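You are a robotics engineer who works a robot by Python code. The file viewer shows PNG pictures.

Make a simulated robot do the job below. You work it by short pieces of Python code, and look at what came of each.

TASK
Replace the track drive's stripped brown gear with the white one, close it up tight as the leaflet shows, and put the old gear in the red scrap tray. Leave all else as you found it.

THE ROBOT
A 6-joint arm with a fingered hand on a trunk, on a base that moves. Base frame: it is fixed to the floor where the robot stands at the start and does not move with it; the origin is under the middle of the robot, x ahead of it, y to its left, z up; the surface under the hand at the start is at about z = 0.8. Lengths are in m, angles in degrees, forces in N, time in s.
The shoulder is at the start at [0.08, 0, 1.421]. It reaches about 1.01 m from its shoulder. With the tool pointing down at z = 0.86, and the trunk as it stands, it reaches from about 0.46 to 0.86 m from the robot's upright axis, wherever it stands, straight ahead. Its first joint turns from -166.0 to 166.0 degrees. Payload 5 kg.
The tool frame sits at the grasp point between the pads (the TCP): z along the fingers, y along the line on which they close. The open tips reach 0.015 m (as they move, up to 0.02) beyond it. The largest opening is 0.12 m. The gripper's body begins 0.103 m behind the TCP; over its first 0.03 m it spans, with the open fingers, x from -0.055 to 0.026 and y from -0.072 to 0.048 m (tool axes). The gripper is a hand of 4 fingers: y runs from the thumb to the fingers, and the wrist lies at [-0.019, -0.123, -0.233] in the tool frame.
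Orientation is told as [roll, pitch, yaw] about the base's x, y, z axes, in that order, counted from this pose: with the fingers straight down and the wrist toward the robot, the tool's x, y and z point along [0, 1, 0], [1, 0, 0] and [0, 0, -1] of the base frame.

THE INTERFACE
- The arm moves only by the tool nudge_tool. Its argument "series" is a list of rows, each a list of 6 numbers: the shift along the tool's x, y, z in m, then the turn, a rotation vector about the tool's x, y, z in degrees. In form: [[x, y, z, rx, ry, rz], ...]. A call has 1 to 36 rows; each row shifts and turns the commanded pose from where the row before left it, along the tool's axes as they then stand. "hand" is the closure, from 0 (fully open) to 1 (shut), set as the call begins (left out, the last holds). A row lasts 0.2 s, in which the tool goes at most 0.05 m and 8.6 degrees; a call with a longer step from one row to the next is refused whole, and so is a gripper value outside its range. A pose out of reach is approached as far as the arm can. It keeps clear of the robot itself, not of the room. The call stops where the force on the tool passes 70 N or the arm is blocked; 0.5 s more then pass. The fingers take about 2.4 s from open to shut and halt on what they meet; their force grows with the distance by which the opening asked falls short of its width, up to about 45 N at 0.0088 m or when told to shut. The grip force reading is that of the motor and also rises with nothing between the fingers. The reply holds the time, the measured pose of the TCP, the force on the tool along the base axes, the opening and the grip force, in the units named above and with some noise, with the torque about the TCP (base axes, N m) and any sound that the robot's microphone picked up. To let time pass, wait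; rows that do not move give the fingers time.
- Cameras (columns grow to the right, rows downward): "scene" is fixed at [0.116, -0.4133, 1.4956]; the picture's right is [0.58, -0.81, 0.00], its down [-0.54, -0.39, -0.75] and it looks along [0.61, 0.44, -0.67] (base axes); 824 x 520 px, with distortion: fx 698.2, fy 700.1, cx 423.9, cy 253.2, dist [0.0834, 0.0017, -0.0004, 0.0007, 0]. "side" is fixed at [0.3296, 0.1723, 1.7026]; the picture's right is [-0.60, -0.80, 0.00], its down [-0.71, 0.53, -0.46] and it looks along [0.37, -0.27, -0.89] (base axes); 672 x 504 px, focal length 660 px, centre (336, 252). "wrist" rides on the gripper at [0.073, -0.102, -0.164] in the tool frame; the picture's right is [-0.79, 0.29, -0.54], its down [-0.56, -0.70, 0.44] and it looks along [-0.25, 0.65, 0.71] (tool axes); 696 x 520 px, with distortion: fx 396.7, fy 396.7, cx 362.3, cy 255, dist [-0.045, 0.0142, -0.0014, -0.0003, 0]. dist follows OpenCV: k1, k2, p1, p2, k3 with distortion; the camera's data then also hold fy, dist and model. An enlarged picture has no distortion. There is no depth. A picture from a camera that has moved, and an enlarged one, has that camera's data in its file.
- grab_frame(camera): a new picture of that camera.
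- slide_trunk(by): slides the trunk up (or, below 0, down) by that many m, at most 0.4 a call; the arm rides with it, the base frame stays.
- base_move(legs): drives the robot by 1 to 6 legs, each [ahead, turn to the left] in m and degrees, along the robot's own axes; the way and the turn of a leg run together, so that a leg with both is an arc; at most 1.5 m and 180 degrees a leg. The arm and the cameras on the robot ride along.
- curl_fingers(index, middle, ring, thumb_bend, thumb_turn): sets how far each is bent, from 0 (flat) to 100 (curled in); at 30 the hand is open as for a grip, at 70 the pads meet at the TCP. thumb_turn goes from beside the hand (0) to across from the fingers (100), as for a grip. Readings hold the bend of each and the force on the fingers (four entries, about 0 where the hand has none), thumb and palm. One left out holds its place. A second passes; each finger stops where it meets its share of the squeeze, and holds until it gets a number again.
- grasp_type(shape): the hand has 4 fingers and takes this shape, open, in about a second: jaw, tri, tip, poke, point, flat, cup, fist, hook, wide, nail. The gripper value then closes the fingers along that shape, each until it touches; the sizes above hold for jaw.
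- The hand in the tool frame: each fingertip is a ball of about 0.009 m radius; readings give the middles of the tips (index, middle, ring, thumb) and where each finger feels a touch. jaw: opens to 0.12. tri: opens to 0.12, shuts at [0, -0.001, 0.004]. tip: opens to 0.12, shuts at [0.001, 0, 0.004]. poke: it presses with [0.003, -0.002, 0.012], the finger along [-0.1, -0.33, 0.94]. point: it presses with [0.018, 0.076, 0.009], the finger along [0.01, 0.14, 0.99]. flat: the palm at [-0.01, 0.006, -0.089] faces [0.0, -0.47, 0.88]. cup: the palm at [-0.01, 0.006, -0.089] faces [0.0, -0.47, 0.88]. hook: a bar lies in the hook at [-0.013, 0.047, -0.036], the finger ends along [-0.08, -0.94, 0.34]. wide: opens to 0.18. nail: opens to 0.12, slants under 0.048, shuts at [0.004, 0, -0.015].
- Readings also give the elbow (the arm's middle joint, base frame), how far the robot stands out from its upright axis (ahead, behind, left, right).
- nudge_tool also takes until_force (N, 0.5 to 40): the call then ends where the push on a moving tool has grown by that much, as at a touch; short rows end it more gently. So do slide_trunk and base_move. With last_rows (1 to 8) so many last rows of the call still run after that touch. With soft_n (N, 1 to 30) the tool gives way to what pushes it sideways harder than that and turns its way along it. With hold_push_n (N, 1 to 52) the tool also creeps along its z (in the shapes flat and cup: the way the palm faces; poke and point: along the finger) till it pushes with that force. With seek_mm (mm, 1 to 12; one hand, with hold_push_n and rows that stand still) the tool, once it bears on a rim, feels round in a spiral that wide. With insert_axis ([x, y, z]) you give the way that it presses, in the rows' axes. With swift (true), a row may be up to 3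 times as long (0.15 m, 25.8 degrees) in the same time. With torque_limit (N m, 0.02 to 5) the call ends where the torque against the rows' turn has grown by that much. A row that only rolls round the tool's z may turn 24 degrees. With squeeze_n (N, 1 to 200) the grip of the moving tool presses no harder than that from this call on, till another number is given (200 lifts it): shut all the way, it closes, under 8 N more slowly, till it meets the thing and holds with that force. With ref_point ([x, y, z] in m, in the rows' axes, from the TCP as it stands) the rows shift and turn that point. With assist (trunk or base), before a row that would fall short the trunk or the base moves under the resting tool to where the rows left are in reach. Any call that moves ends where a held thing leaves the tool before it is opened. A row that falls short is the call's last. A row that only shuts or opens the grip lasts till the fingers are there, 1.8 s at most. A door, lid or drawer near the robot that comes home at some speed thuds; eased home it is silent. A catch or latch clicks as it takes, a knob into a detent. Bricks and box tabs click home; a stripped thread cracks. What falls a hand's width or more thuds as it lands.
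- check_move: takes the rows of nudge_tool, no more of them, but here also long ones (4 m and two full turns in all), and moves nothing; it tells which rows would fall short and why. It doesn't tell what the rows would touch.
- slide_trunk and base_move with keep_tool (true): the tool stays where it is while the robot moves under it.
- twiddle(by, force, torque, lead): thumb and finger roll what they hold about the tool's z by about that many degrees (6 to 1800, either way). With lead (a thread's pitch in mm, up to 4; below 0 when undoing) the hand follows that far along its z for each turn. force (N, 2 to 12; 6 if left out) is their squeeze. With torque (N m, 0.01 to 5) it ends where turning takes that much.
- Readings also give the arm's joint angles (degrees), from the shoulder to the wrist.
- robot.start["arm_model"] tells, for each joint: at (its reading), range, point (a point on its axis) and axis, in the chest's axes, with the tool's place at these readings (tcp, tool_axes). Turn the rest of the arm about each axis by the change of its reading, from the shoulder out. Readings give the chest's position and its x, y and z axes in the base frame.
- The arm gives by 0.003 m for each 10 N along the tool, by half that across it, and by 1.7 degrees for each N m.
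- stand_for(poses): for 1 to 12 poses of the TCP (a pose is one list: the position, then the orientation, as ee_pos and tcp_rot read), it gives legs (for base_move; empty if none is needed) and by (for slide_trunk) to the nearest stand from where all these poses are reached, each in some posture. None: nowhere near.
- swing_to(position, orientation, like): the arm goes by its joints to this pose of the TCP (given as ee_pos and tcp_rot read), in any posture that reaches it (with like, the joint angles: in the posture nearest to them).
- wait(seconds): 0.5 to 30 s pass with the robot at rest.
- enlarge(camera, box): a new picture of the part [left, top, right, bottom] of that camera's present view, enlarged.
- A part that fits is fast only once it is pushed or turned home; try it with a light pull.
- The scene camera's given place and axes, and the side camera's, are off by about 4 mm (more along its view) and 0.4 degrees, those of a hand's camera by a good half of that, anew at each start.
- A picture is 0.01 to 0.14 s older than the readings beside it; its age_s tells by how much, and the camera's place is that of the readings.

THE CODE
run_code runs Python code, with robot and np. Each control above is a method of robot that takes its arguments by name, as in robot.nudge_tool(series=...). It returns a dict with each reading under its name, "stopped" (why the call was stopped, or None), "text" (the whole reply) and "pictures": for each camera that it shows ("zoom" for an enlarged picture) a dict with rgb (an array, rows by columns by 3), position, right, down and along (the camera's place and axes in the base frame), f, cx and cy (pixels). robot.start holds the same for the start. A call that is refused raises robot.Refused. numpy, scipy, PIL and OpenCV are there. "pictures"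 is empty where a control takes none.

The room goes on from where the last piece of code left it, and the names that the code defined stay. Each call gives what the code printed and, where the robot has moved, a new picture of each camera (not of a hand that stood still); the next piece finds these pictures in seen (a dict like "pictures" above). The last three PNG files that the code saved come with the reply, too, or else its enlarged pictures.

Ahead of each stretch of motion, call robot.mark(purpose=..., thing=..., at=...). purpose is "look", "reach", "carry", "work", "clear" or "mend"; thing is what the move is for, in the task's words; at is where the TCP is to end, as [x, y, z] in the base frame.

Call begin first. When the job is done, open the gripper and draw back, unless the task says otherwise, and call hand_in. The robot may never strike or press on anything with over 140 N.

Request:
begin()

```text
The code runs in /workdir/runs/start0.
time_s: 0.0
ee_pos: [0.5395, 0.1144, 0.9298]
tcp_rot: [0.1, 0.1, -0.1]
force: [-0.6, 0.2, 0.7]
wrist_torque: [0.01, 0.01, -0.02]
gripper_width: 0.1198
finger_force: 0.1
shape: jaw
bend: [30.0, 30.0, 30.0, 30.0, 97.0]
finger forces: [0.0, 0.0, 0.0, 0.0, 0.1, 0.0]
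fingertips: [[0.0082, 0.0683, 0.0038], [-0.0141, 0.0688, 0.0056], [-0.0362, 0.0686, 0.0004], [0.0003, -0.0683, 0.0024]]
joint angles: [-15.8, 0.4, 0.0, 121.9, -9.4, -86.4, 13.3]
elbow: [0.1223, 0.0108, 1.013]
trunk travel left (down, up): [-0.7, 0.14]
robot x, y, heading: [0.0018, 0.001, -0.0]
stands out: [0.631, 0.296, 0.338, 0.338]
chest position: [0.0001, -0.0006, 1.4194]
chest axes: [[1.0, 0.0, 0.0], [0.0, 1.0, 0.0], [0.0, 0.0, 1.0]]
at 0 s; pictures: scene, wrist, side
```

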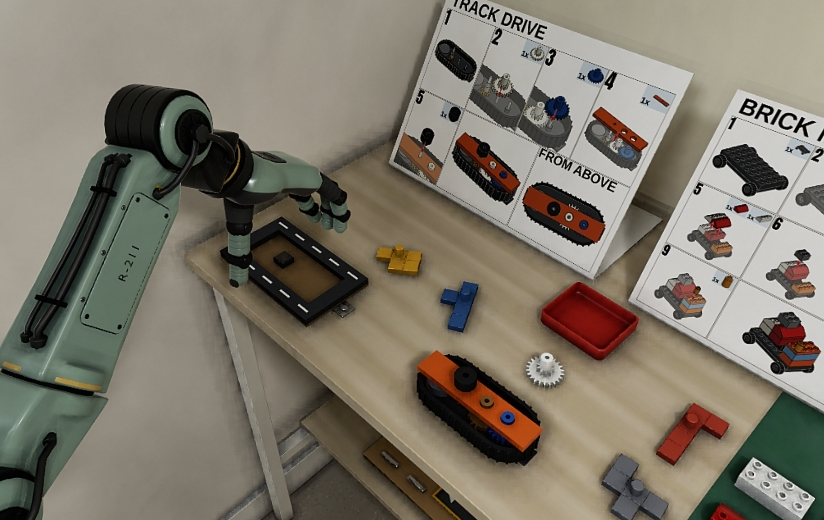

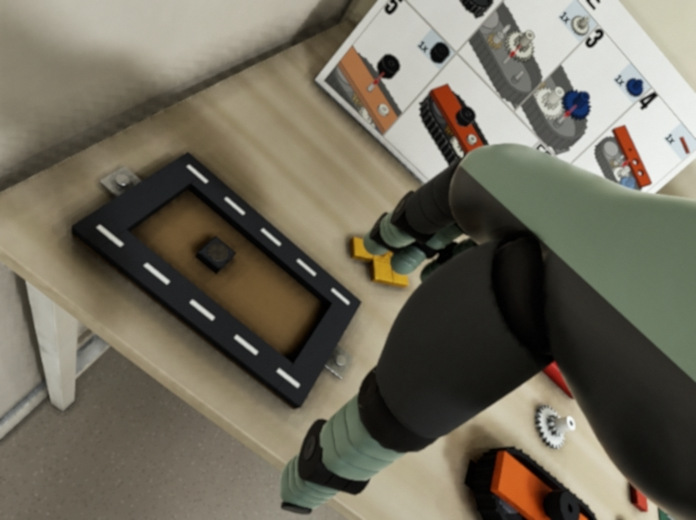

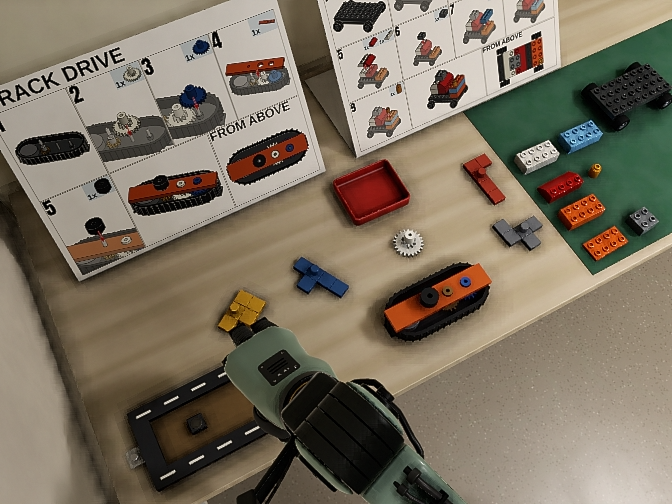

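```python
from PIL import Image
def sv(r,name):
    p=r['pictures']; k=list(p.keys())[0]
    Image.fromarray(p[k]['rgb']).save(name); return p[k]
z1=sv(robot.enlarge(camera='scene',box=[385,0,700,285]),'a.png')
z2=sv(robot.enlarge(camera='side',box=[0,0,330,285]),'b.png')
z3=sv(robot.enlarge(camera='scene',box=[400,330,580,480]),'c.png')
print({k:v for k,v in z3.items() if k!='rgb'}, z3['rgb'].shape)
print(robot.start.keys())
print(robot.start['arm_model'])
```

```text
{'position': array([ 0.116 , -0.4133,  1.4956]), 'right': array([ 0.5849, -0.8111,  0.    ]), 'down': array([-0.54  , -0.3894, -0.7462]), 'along': array([ 0.6052,  0.4364, -0.6657]), 'f': 2438.7, 'cx': 182.6, 'cy': -266.2, 'age_s': 0.036} (517, 824, 3)
dict_keys(['stopped', 'text', 'time_s', 'ee_pos', 'tcp_rot', 'force', 'wrist_torque', 'gripper_width', 'finger_force', 'shape', 'bend', 'finger forces', 'fingertips', 'joint angles', 'elbow', 'trunk travel left (down, up)', 'robot x, y, heading', 'stands out', 'chest position', 'chest axes', 'pictures', 'arm_model'])
{'at': [-15.8, 0.36, 0.0, 121.94, -9.44, -86.41, 13.33], 'range': [[-164.0, 164.0], [-66.0, 124.0], [0.0, 0.0], [2.0, 147.0], [-164.0, 164.0], [-115.0, 115.0], [-172.0, 172.0]], 'point': [[0.0799, 0.0, 0.1051], [0.0799, 0.0, 0.0001], [0.0807, 0.0002, -0.1221], [0.1197, 0.0112, -0.4068], [0.228, 0.0419, -0.3814], [0.416, 0.0951, -0.2579], [0.4581, 0.0951, -0.3138]], 'axis': [[0.0, 0.0, -1.0], [0.2723, -0.9622, 0.0], [0.0, 0.0, 0.0], [0.2723, -0.9622, 0.0], [0.8133, 0.2302, 0.5344], [0.1843, -0.973, 0.1386], [0.6018, 0.0002, -0.7986]], 'slides': [False, False, False, False, False, False, False], 'tcp': [0.5389, 0.1146, -0.4908], 'tool_axes': [[-0.0001, 1.0, 0.0002], [1.0, 0.0001, 0.0], [0.0, 0.0002, -1.0]]}
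at 0 s; pictures: a.png, b.png, c.png
```

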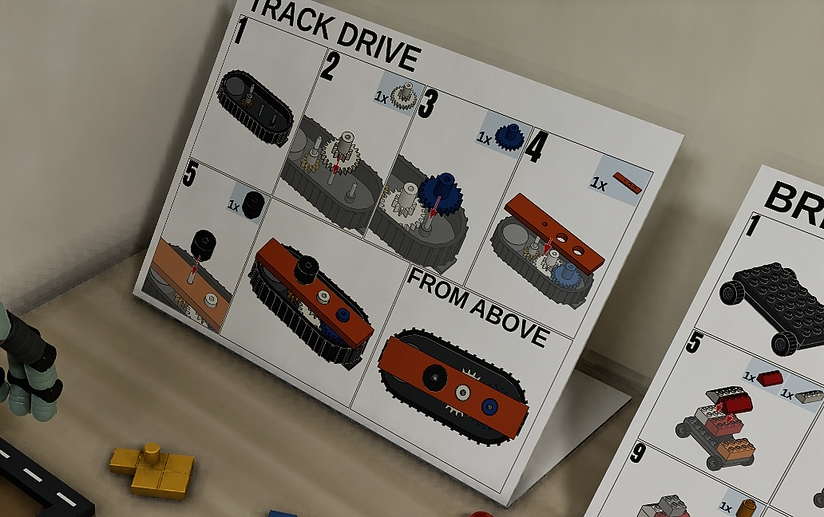

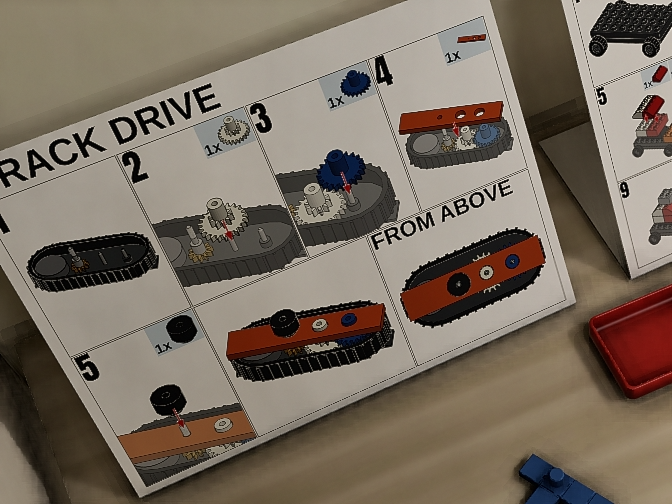

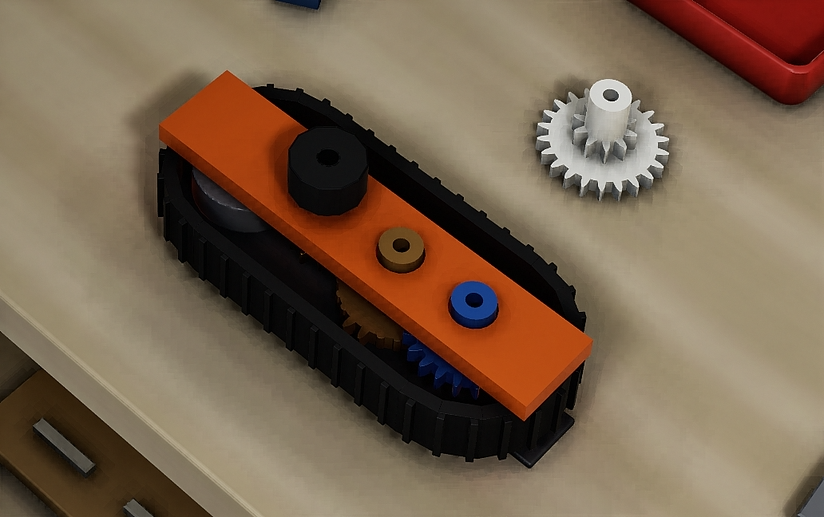

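```python
z=sv(robot.enlarge(camera='scene',box=[460,15,610,160]),'a.png')
z=sv(robot.enlarge(camera='side',box=[75,50,235,180]),'b.png')
z=sv(robot.enlarge(camera='scene',box=[390,85,540,215]),'c.png')
```

```text
at 0 s; pictures: a.png, b.png, c.png
```

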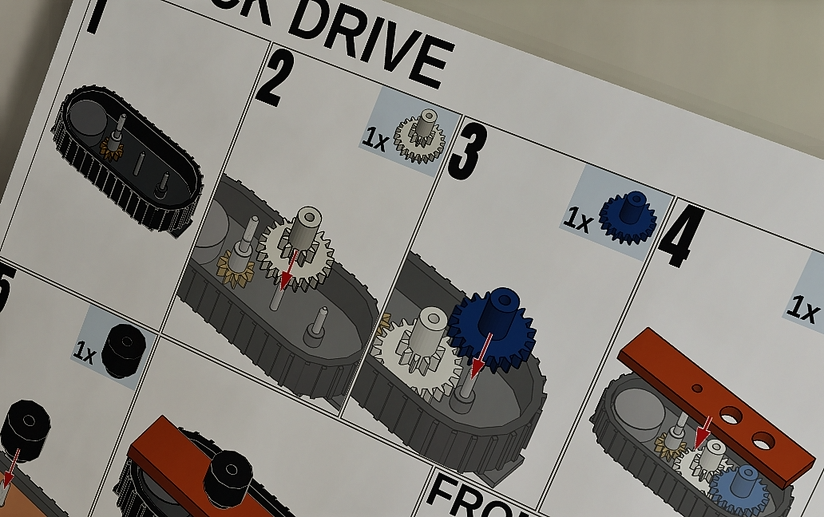

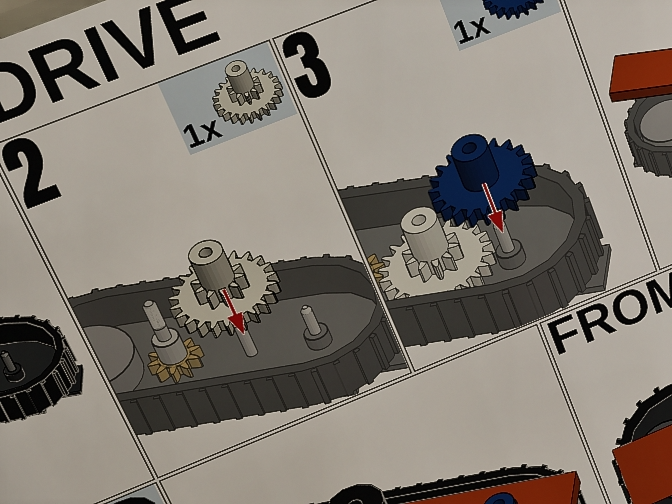

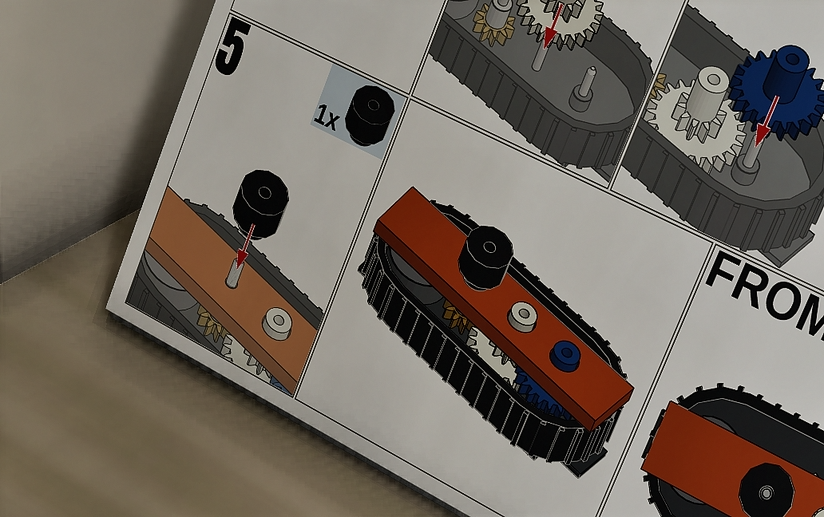

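```python
z=sv(robot.enlarge(camera='scene',box=[560,60,680,180]),'a.png')
z=sv(robot.enlarge(camera='side',box=[10,110,150,280]),'b.png')
zs=sv(robot.enlarge(camera='side',box=[370,220,510,350]),'c.png')
```

```text
at 0 s; pictures: a.png, b.png, c.png
```

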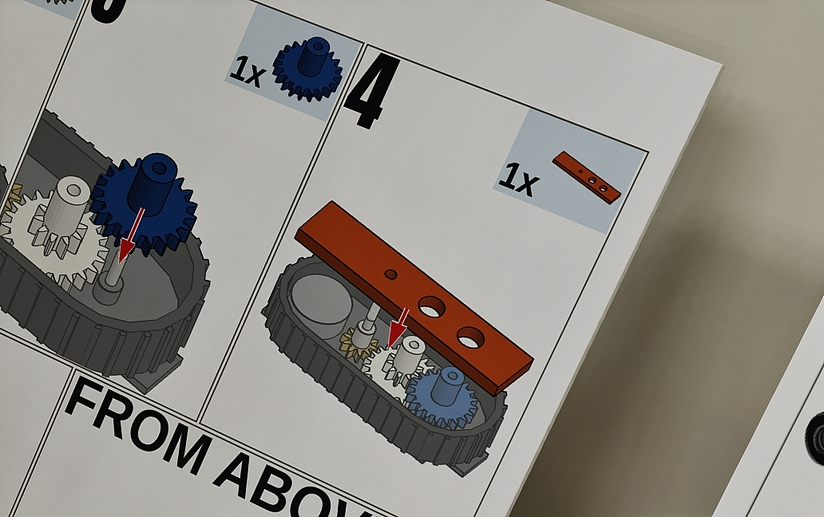

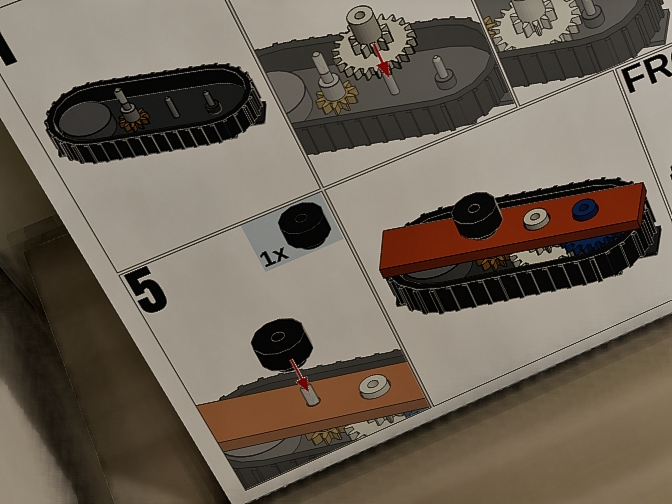

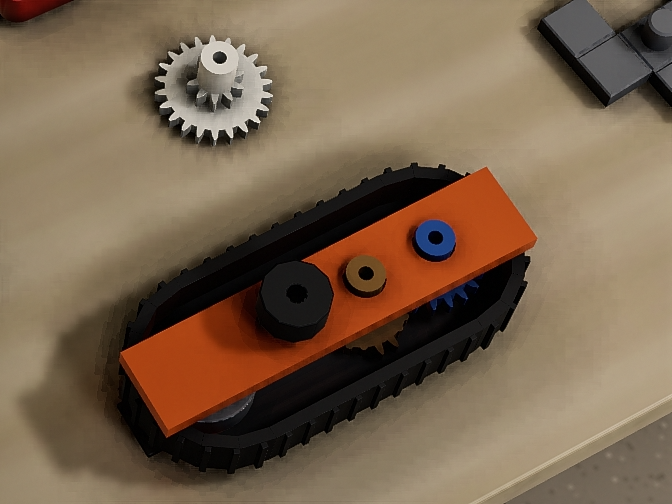

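```python
z=sv(robot.enlarge(camera='scene',box=[470,55,535,125]),'a.png')
z=sv(robot.enlarge(camera='side',box=[65,170,135,255]),'b.png')
z=sv(robot.enlarge(camera='scene',box=[395,95,475,180]),'c.png')
```

```text
at 0 s; pictures: a.png, b.png, c.png
```

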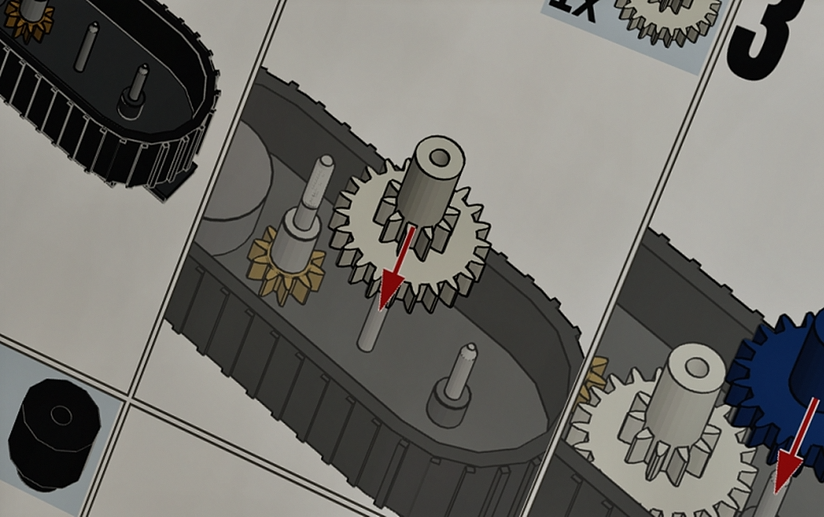

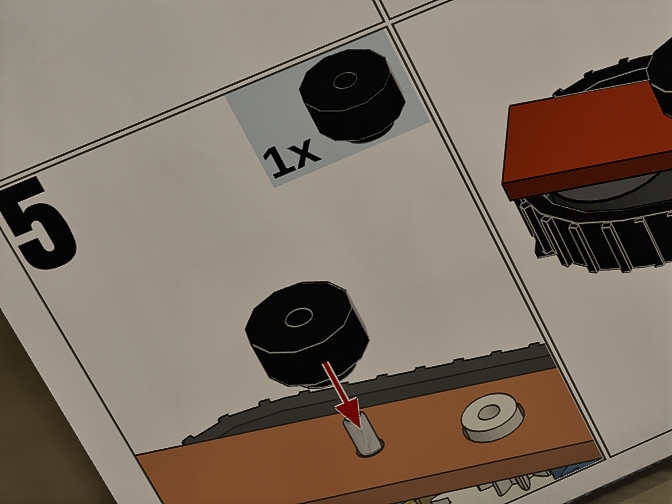

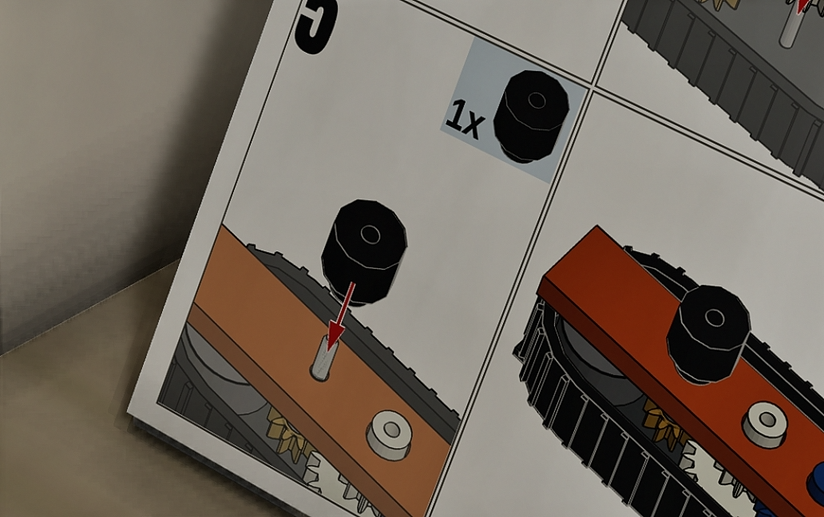

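```python
import cv2
def enl(cam,box,name=None):
    p=robot.enlarge(camera=cam,box=box)['pictures']['zoom']
    if name: Image.fromarray(p['rgb']).save(name)
    return p
def ray(p,uv):
    x=(uv[0]-p['cx'])/p['f']; y=(uv[1]-p['cy'])/p.get('fy',p['f'])
    if 'dist' in p and p['dist'] is not None:
        K=np.array([[p['f'],0,p['cx']],[0,p.get('fy',p['f']),p['cy']],[0,0,1.]])
        x,y=cv2.undistortPoints(np.array([[uv]],float),K,np.array(p['dist'],float))[0,0]
    d=np.array(p['along'])+x*np.array(p['right'])+y*np.array(p['down'])
    return np.array(p['position'],float),d/np.linalg.norm(d)
def tri(*obs):
    A=np.zeros((3,3));b=np.zeros(3);rs=[ray(p,uv) for p,uv in obs]
    for o,d in rs:
        M=np.eye(3)-np.outer(d,d);A+=M;b+=M@o
    X=np.linalg.solve(A,b)
    return X,[float(np.linalg.norm(np.cross(X-o,d))) for o,d in rs]
def onz(p,uv,z):
    o,d=ray(p,uv);return o+d*(z-o[2])/d[2]
def proj(p,X):
    v=np.array(X)-p['position'];zz=v@p['along'];x=v@p['right']/zz;y=v@p['down']/zz
    if 'dist' in p and p['dist'] is not None:
        k1,k2,p1,p2,k3=p['dist'];r2=x*x+y*y;g=1+k1*r2+k2*r2*r2+k3*r2**3
        x,y=x*g+2*p1*x*y+p2*(r2+2*x*x),y*g+p1*(r2+2*y*y)+2*p2*x*y
    return np.array([p['cx']+p['f']*x,p['cy']+p.get('fy',p['f'])*y])
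np.set_printoptions(precision=4,suppress=True)
A0=enl('scene',[410,345,550,470],'a.png')
B0=enl('side',[382,255,496,345],'b.png')
print({k:v for k,v in A0.items() if k!='rgb'});print({k:v for k,v in B0.items() if k!='rgb'})
# brightened
g=lambda p,gam=0.5:(255*(p['rgb']/255.)**gam).astype(np.uint8)
Image.fromarray(g(A0)).resize((1648,1034),Image.LANCZOS).save('a.png')
Image.fromarray(g(B0)).resize((1344,1008),Image.LANCZOS).save('b.png')
```

```text
{'position': array([ 0.116 , -0.4133,  1.4956]), 'right': array([ 0.5849, -0.8111,  0.    ]), 'down': array([-0.54  , -0.3894, -0.7462]), 'along': array([ 0.6052,  0.4364, -0.6657]), 'f': 2927.0, 'cx': 177.8, 'cy': -382.4, 'age_s': 0.036}
{'position': array([0.3296, 0.1723, 1.7026]), 'right': array([-0.5956, -0.8033,  0.    ]), 'down': array([-0.713 ,  0.5286, -0.4606]), 'along': array([ 0.37  , -0.2743, -0.8876]), 'f': 3693.8, 'cx': -240.8, 'cy': -16.8, 'age_s': 0.022}
at 0 s; pictures: a.png, b.png
```

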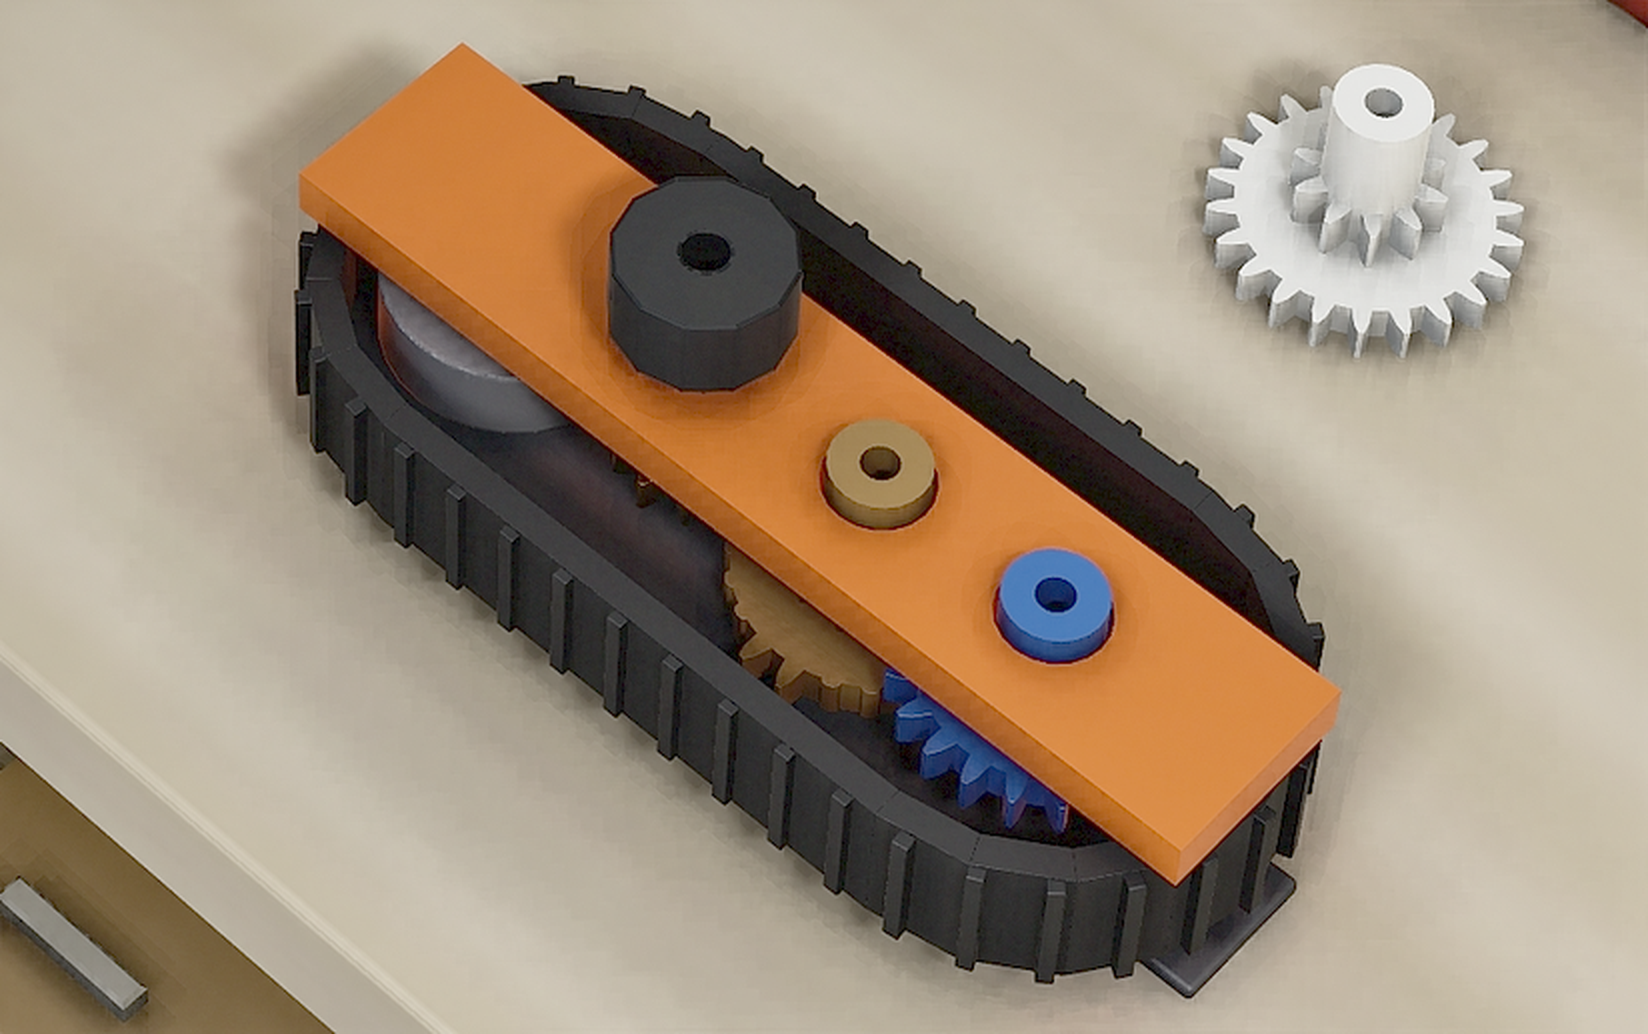

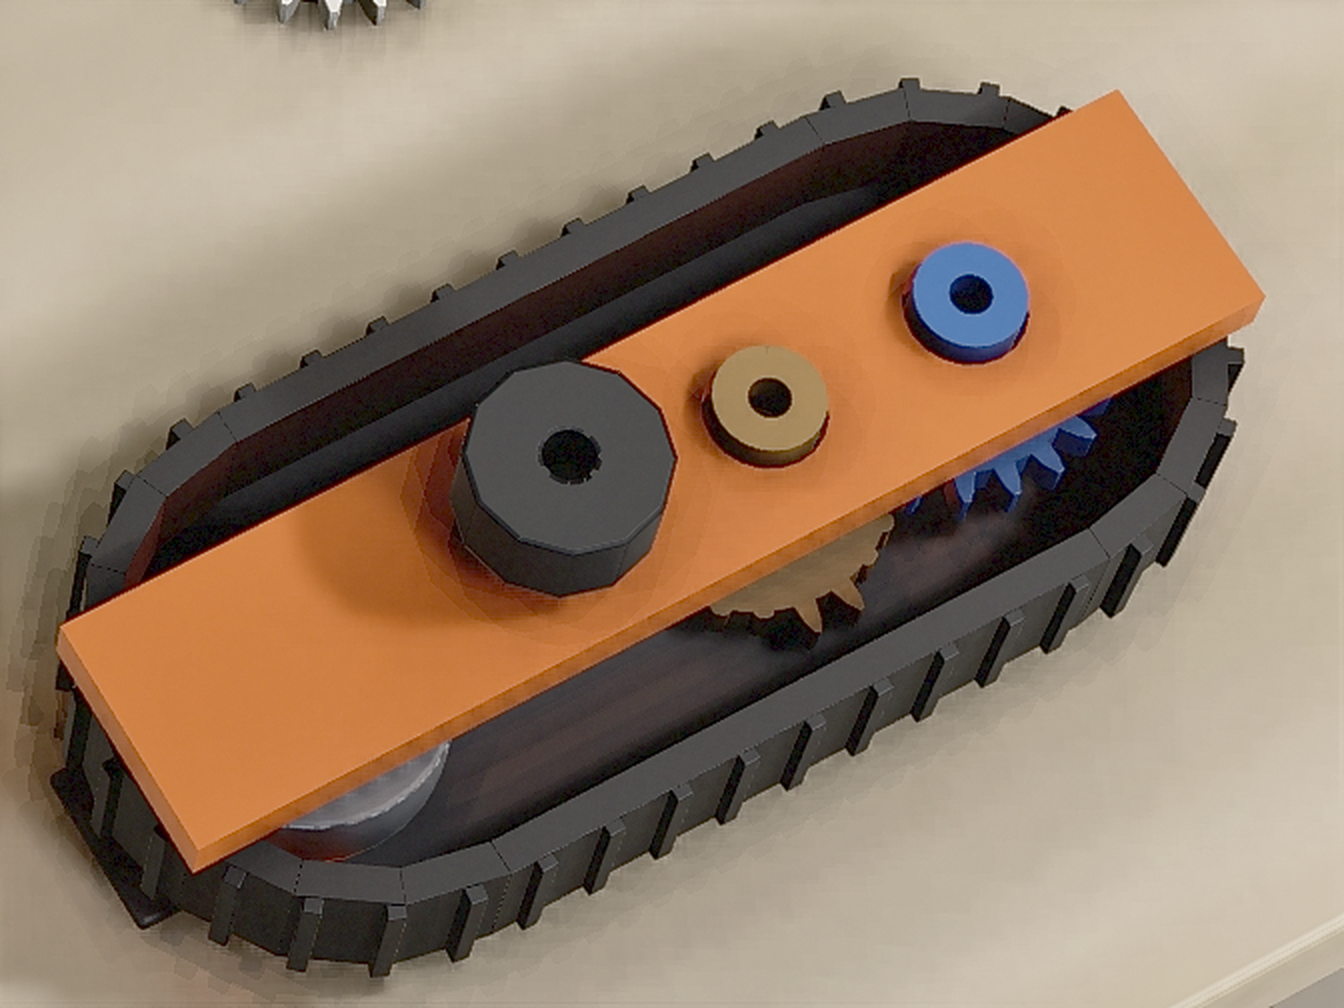

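```python
h=lambda u,v:((u+.5)/2-.5,(v+.5)/2-.5)
pairs={'barFL':((462,43),(60,627)),'barNL':((300,175),(197,850)),'barFR':((1341,692),(1118,90)),'barNR':((1181,849),(1265,296)),
'nut':((704,251),(570,456)),'brown':((880,463),(769,397)),'blue':((1055,594),(971,293))}
P={}
for k,(a,b) in pairs.items():
    P[k],e=tri((A0,h(*a)),(B0,h(*b)));print(k,P[k],np.round(e,4))
print(np.linalg.norm(P['barFL']-P['barNL']),np.linalg.norm(P['barFL']-P['barFR']),np.linalg.norm(P['nut'][:2]-P['brown'][:2]),np.linalg.norm(P['blue']-P['brown']))
A1=enl('scene',[510,270,650,400],'a.png')
B1=enl('side',[325,150,445,270],'b.png')
Image.fromarray(g(A1,.8)).resize((1648,1034),Image.LANCZOS).save('a.png')
Image.fromarray(g(B1,.8)).resize((1344,1008),Image.LANCZOS).save('b.png')
```

```text
barFL [ 0.5777 -0.0964  0.8354] [0.0031 0.0031]
barNL [ 0.5442 -0.0915  0.8351] [0.0031 0.0031]
barFR [ 0.5541 -0.2549  0.8359] [0.0029 0.0029]
barNR [ 0.5205 -0.2498  0.8364] [0.0029 0.0029]
nut [ 0.5515 -0.155   0.8572] [0.0029 0.0029]
brown [ 0.547  -0.1874  0.84  ] [0.0029 0.0029]
blue [ 0.5424 -0.2177  0.8404] [0.0028 0.0028]
0.03388588767454656 0.16033533579141104 0.03268638291457303 0.03067899923535011
at 0 s; pictures: a.png, b.png
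```

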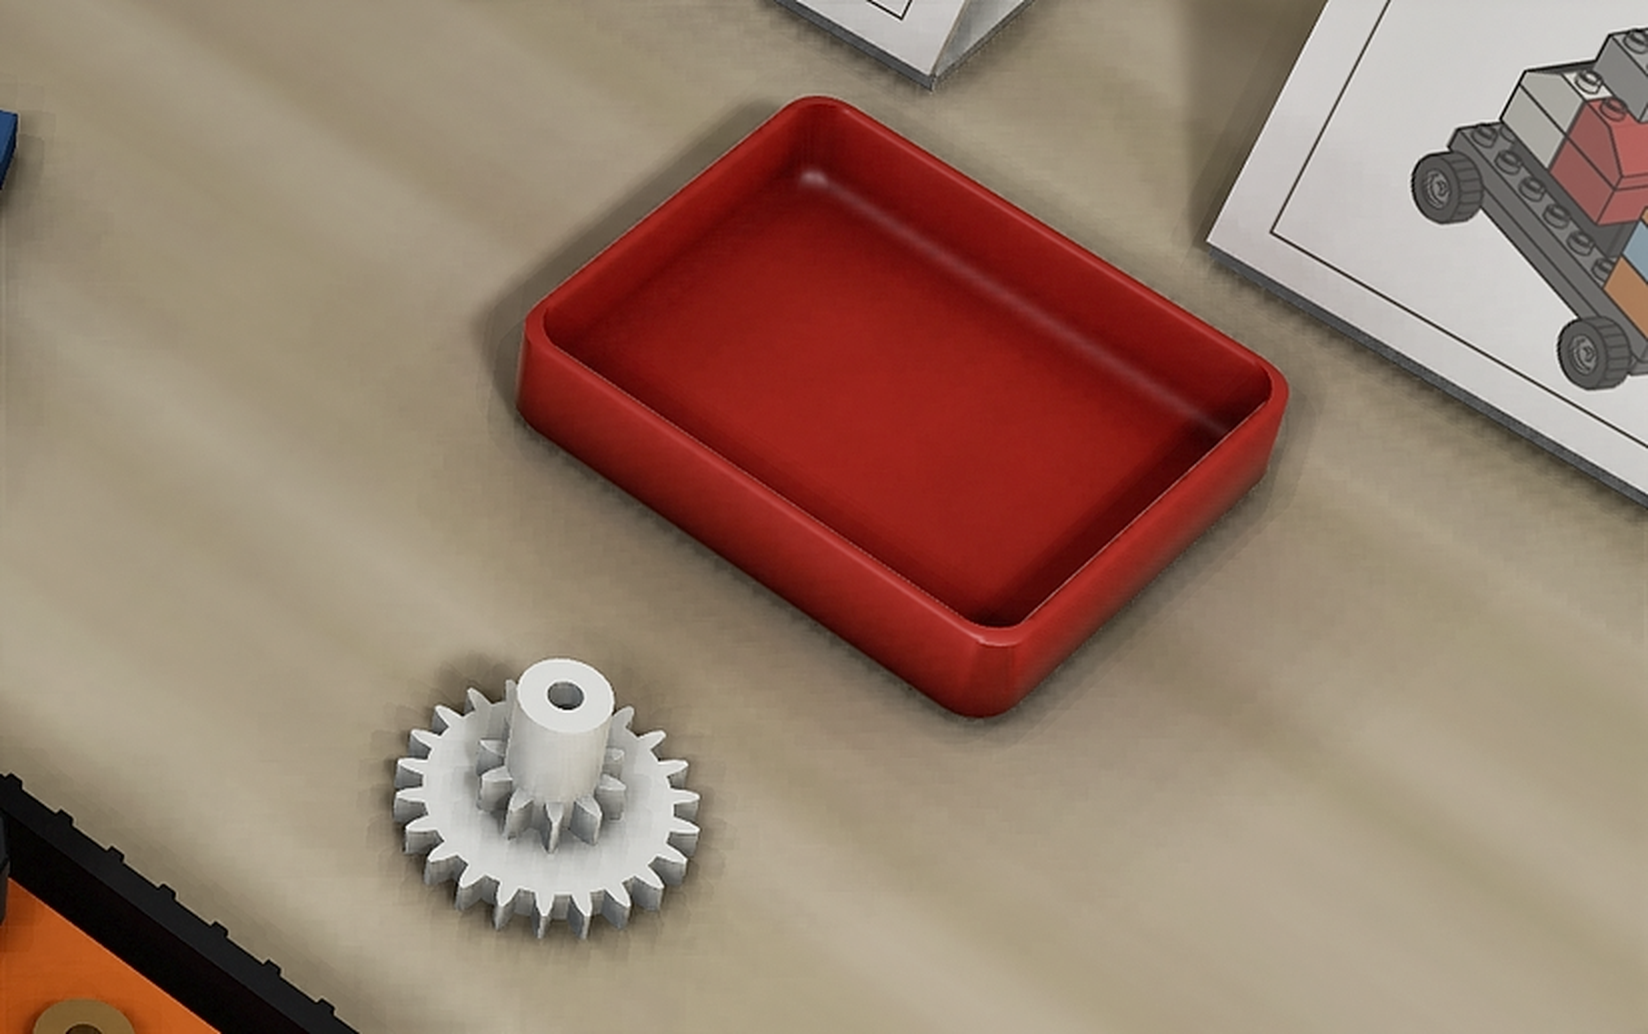

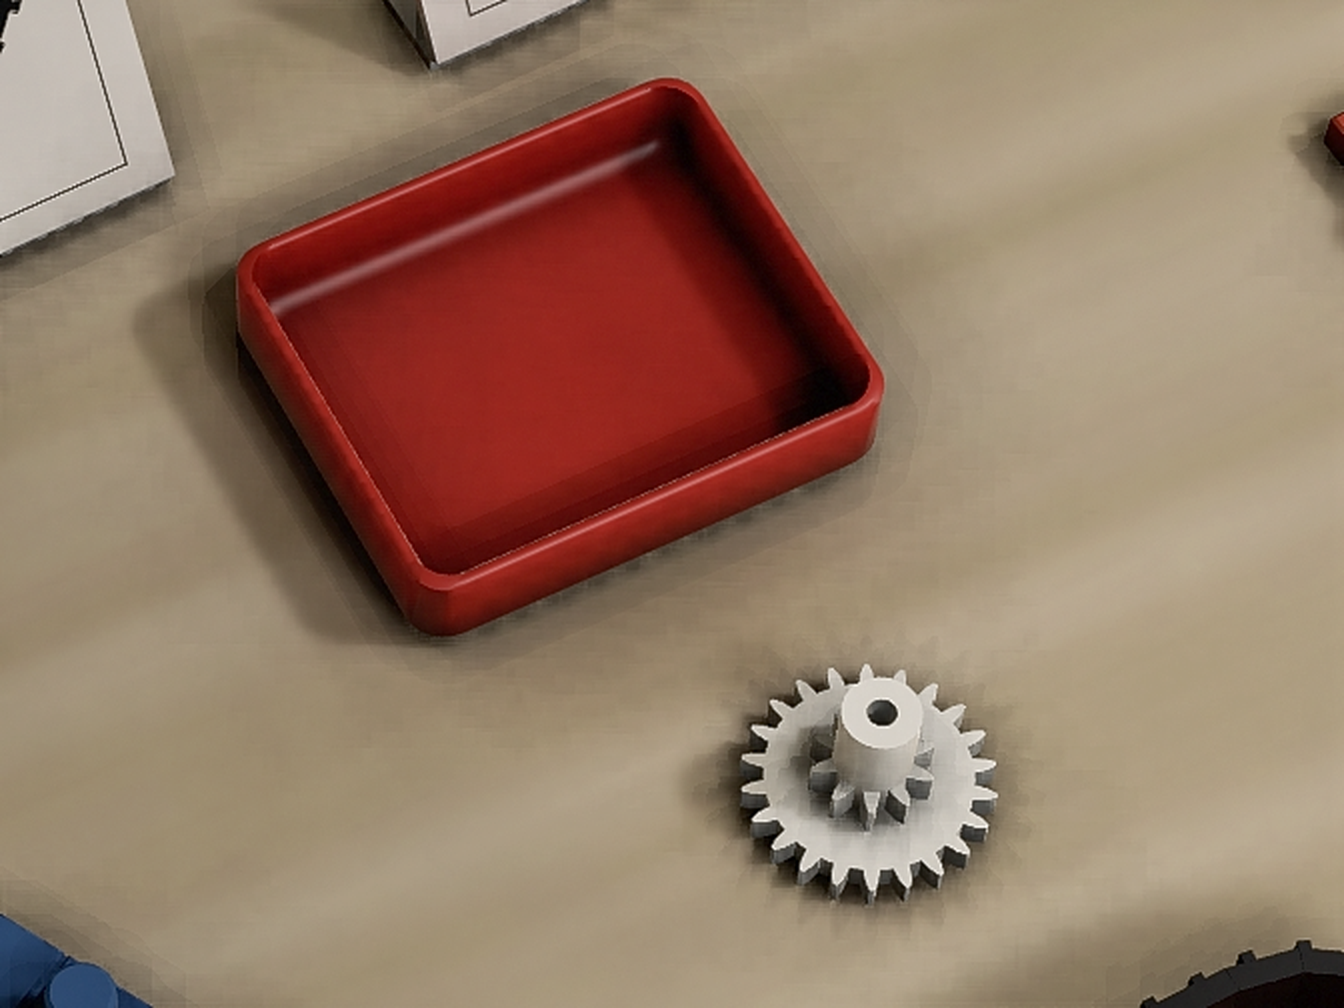

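```python
pairs={'white':((565,695),(882,712)),'trayFL':((815,99),(248,252)),'trayFR':((1283,385),(675,82)),'trayNR':((995,637),(878,390)),'trayNL':((533,320),(430,582)),
'leafR':((931,88),(175,178)),'leaf2L':((1207,247),(433,68))}
for k,(a,b) in pairs.items():
    P[k],e=tri((A1,h(*a)),(B1,h(*b)));print(k,P[k],np.round(e,4))
print(tri((A0,h(1383,102)),(B1,h(882,712))))
C0=enl('scene',[200,170,370,300],'a.png')
C1=enl('side',[200,290,340,440],'b.png')
print(robot.start['pictures']['wrist'].keys())
print({k:v for k,v in robot.start['pictures']['wrist'].items() if k!='rgb'})
```

```text
white [ 0.6546 -0.2083  0.8258] [0.0028 0.0028]
trayFL [ 0.806  -0.1777  0.8179] [0.0017 0.0017]
trayFR [ 0.7906 -0.2698  0.8156] [0.0028 0.0028]
trayNR [ 0.7113 -0.2552  0.8179] [0.0026 0.0026]
trayNL [ 0.7293 -0.1627  0.8172] [0.0033 0.0033]
leafR [ 0.841  -0.1856  0.7967] [0.0028 0.0028]
leaf2L [ 0.8313 -0.2422  0.7977] [0.003 0.003]
(array([ 0.6546, -0.2083,  0.8258]), [0.002838715709976235, 0.002838715709976204])
dict_keys(['position', 'right', 'down', 'along', 'f', 'cx', 'cy', 'fy', 'dist', 'model', 'age_s', 'rgb'])
{'position': array([0.4369, 0.1876, 1.0945]), 'right': array([ 0.2886, -0.7886,  0.5431]), 'down': array([-0.7008, -0.5605, -0.4413]), 'along': array([ 0.6523, -0.2532, -0.7143]), 'f': 396.7, 'cx': 362.3, 'cy': 255.0, 'fy': 396.7, 'dist': array([-0.045 ,  0.0142, -0.0014, -0.0003,  0.    ]), 'model': 'radial', 'age_s': 0.031}
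at 0 s; pictures: a.png, b.png
```

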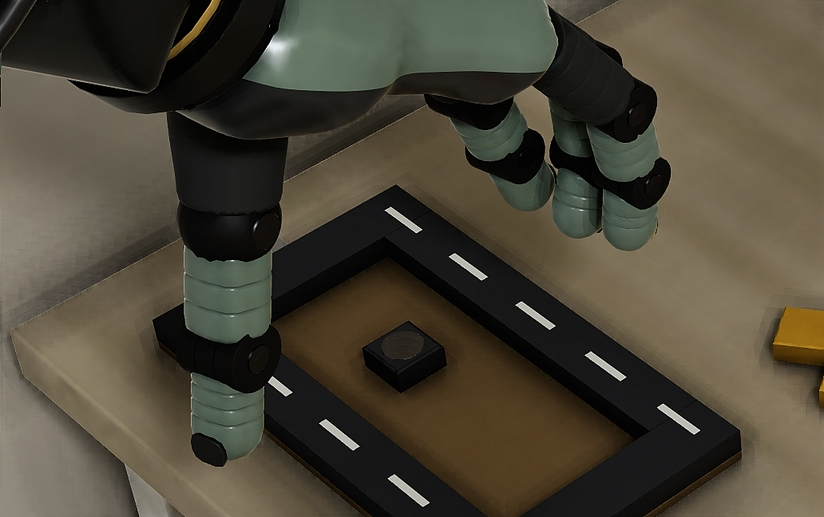

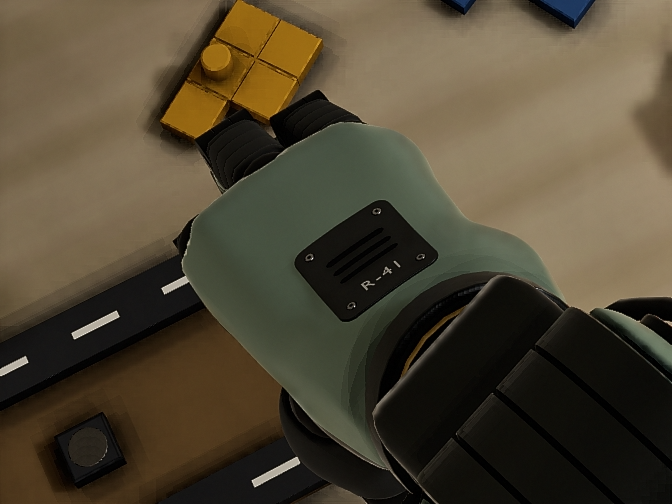

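```python
from scipy.spatial.transform import Rotation as Rot, Slerp
R0=np.array([[0,1,0],[1,0,0],[0,0,-1.]]).T
def Rof(rpy): return Rot.from_euler('xyz',rpy,degrees=True).as_matrix()@R0
last=robot.start
LOG=[]
def show(r,full=False):
    ks=['stopped','time_s','ee_pos','tcp_rot','force','wrist_torque','gripper_width','finger_force']
    print(' | '.join(f"{k}={r.get(k)}" for k in ks))
    if full: print(r['text'])
def do(fn,full=False,quiet=False,**kw):
    global last
    r=getattr(robot,fn)(**kw); last=r; LOG.append((fn,kw,{k:v for k,v in r.items() if k!='pictures'}))
    if not quiet: show(r,full)
    return r
def rows_for(way,p0=None,Rr=None,step=0.03,rstep=6.,ease=True):
    # way: list of (pos, rpy or None); smooth polyline, returns rows in tool axes
    p=np.array(last['ee_pos'] if p0 is None else p0,float); Rc=Rof(last['tcp_rot']) if Rr is None else Rr
    rows=[]
    for w in way:
        q=np.array(w[0],float); Rq=Rc if w[1] is None else Rof(w[1]); st=w[2] if len(w)>2 else step
        rv=Rot.from_matrix(Rc.T@Rq).as_rotvec()
        n=max(1,int(np.ceil(np.linalg.norm(q-p)/st-1e-6)),int(np.ceil(np.degrees(np.linalg.norm(rv))/rstep)))
        dR=Rot.from_rotvec(rv/n).as_matrix(); d=(q-p)/n
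        for i in range(n):
            rows.append([float(x) for x in list(Rc.T@d)+list(np.degrees(rv/n))]); Rc=Rc@dR
        p=q
    return rows
W0=robot.start['pictures']['wrist']; st0={k:robot.start[k] for k in ['ee_pos','tcp_rot','fingertips']}
Wz0=enl('wrist',[420,380,660,520],'a.png')
YAW=-8.5
robot.mark(purpose='reach',thing='black thumb nut',at=[0.5515,-0.155,0.895])
r=do('grasp_type',shape='tip',full=True)
rows=rows_for([([0.549,-0.10,0.915],[0,0,-7],0.04),([0.5515,-0.155,0.895],[0,0,YAW],0.02)])
print(robot.check_move(series=rows)['text'])
```

```text
stopped=None | time_s=0.9 | ee_pos=[0.5394, 0.1144, 0.93] | tcp_rot=[0.1, 0.1, -0.1] | force=[-0.6, 1.0, 0.3] | wrist_torque=[0.01, -0.01, -0.01] | gripper_width=0.1161 | finger_force=0.0
time_s: 0.9
ee_pos: [0.5394, 0.1144, 0.93]
tcp_rot: [0.1, 0.1, -0.1]
force: [-0.6, 1.0, 0.3]
wrist_torque: [0.01, -0.01, -0.01]
gripper_width: 0.1161
finger_force: 0.0
shape: tip
bend: [32.0, 90.0, 94.0, 30.0, 97.0]
finger forces: [0.0, 0.0, 0.0, 0.1, 0.0, 0.0]
fingertips: [[0.0001, 0.064, 0.0048], [-0.0116, -0.0042, -0.0505], [-0.0331, -0.0078, -0.0631], [0.0, -0.0707, 0.0015]]
joint angles: [-15.8, 0.4, 0.0, 122.0, -9.5, -86.4, 13.4]
elbow: [0.1223, 0.0108, 1.013]
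trunk travel left (down, up): [-0.7, 0.14]
robot x, y, heading: [0.0018, 0.001, -0.0]
stands out: [0.615, 0.296, 0.338, 0.338]
chest position: [0.0, -0.0006, 1.4194]
chest axes: [[1.0, 0.0, 0.0], [0.0, 1.0, 0.0], [0.0, 0.0, 1.0]]
every row is in reach
fingertips at the last pose, as now bent (base frame): [[0.615, -0.164, 0.89], [0.546, -0.166, 0.945], [0.539, -0.186, 0.958], [0.482, -0.145, 0.893]]
at 1 s; pictures: scene, wrist, side, a.png
```

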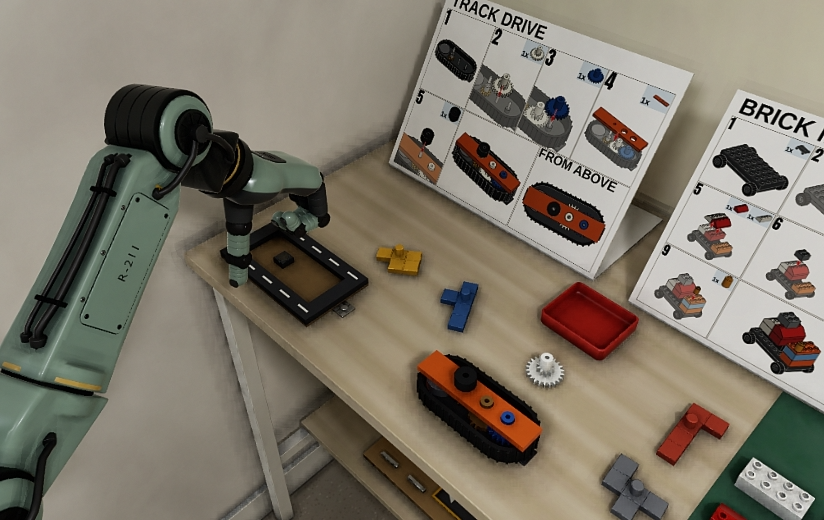

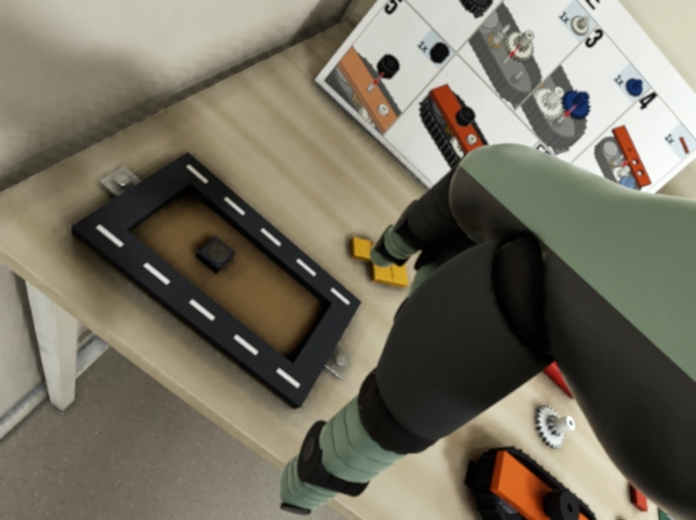

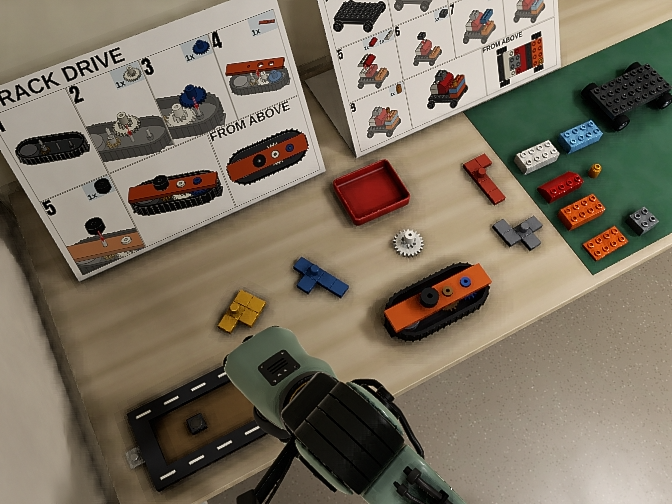

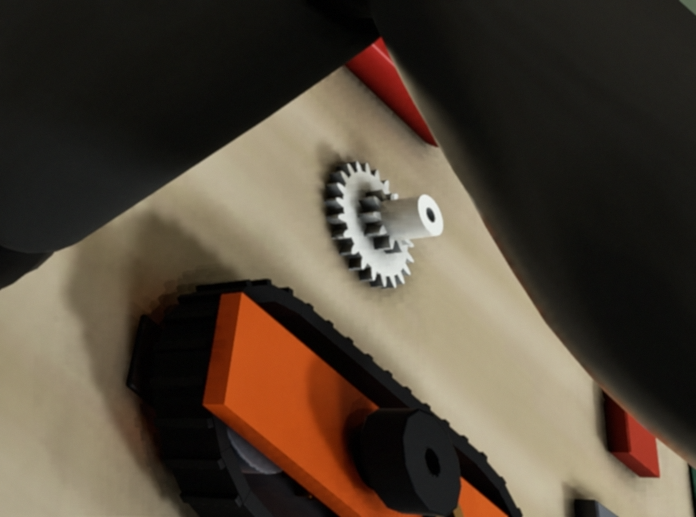

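```python
r=do('nudge_tool',series=rows,hand=0.58,full=True)
st1={k:r[k] for k in ['ee_pos','tcp_rot','fingertips']}
Wz1=enl('wrist',[200,250,520,490],'a.png')
A2=enl('scene',[400,290,560,420],'b.png')
B2=enl('side',[370,220,510,350],'c.png')
```

```text
stopped=None | time_s=3.2 | ee_pos=[0.5508, -0.1563, 0.8965] | tcp_rot=[0.2, 0.0, -8.4] | force=[-0.6, 0.5, -1.3] | wrist_torque=[0.05, -0.03, -0.03] | gripper_width=0.0496 | finger_force=0.0
time_s: 3.2
ee_pos: [0.5508, -0.1563, 0.8965]
tcp_rot: [0.2, 0.0, -8.4]
force: [-0.6, 0.5, -1.3]
wrist_torque: [0.05, -0.03, -0.03]
gripper_width: 0.0496
finger_force: 0.0
shape: tip
bend: [53.0, 93.0, 95.0, 55.0, 100.0]
finger forces: [0.0, 0.0, 0.0, 0.0, 0.0, 0.0]
fingertips: [[-0.0002, 0.0337, 0.0045], [-0.0117, -0.0042, -0.0553], [-0.034, -0.0075, -0.0654], [-0.0005, -0.0357, 0.0034]]
joint angles: [24.5, 2.7, 0.0, 113.1, 9.9, -80.1, -14.5]
elbow: [0.1333, -0.0232, 1.0134]
joints allow a turn about the tool's z of: [100.0, -80.0]
trunk travel left (down, up): [-0.7, 0.14]
robot x, y, heading: [0.0018, 0.001, -0.0]
stands out: [0.615, 0.296, 0.338, 0.338]
chest position: [0.0002, -0.0008, 1.4194]
chest axes: [[1.0, 0.0, -0.0002], [0.0, 1.0, 0.0001], [0.0002, -0.0001, 1.0]]
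at 3 s; pictures: scene, wrist, side, a.png, b.png, c.png
```

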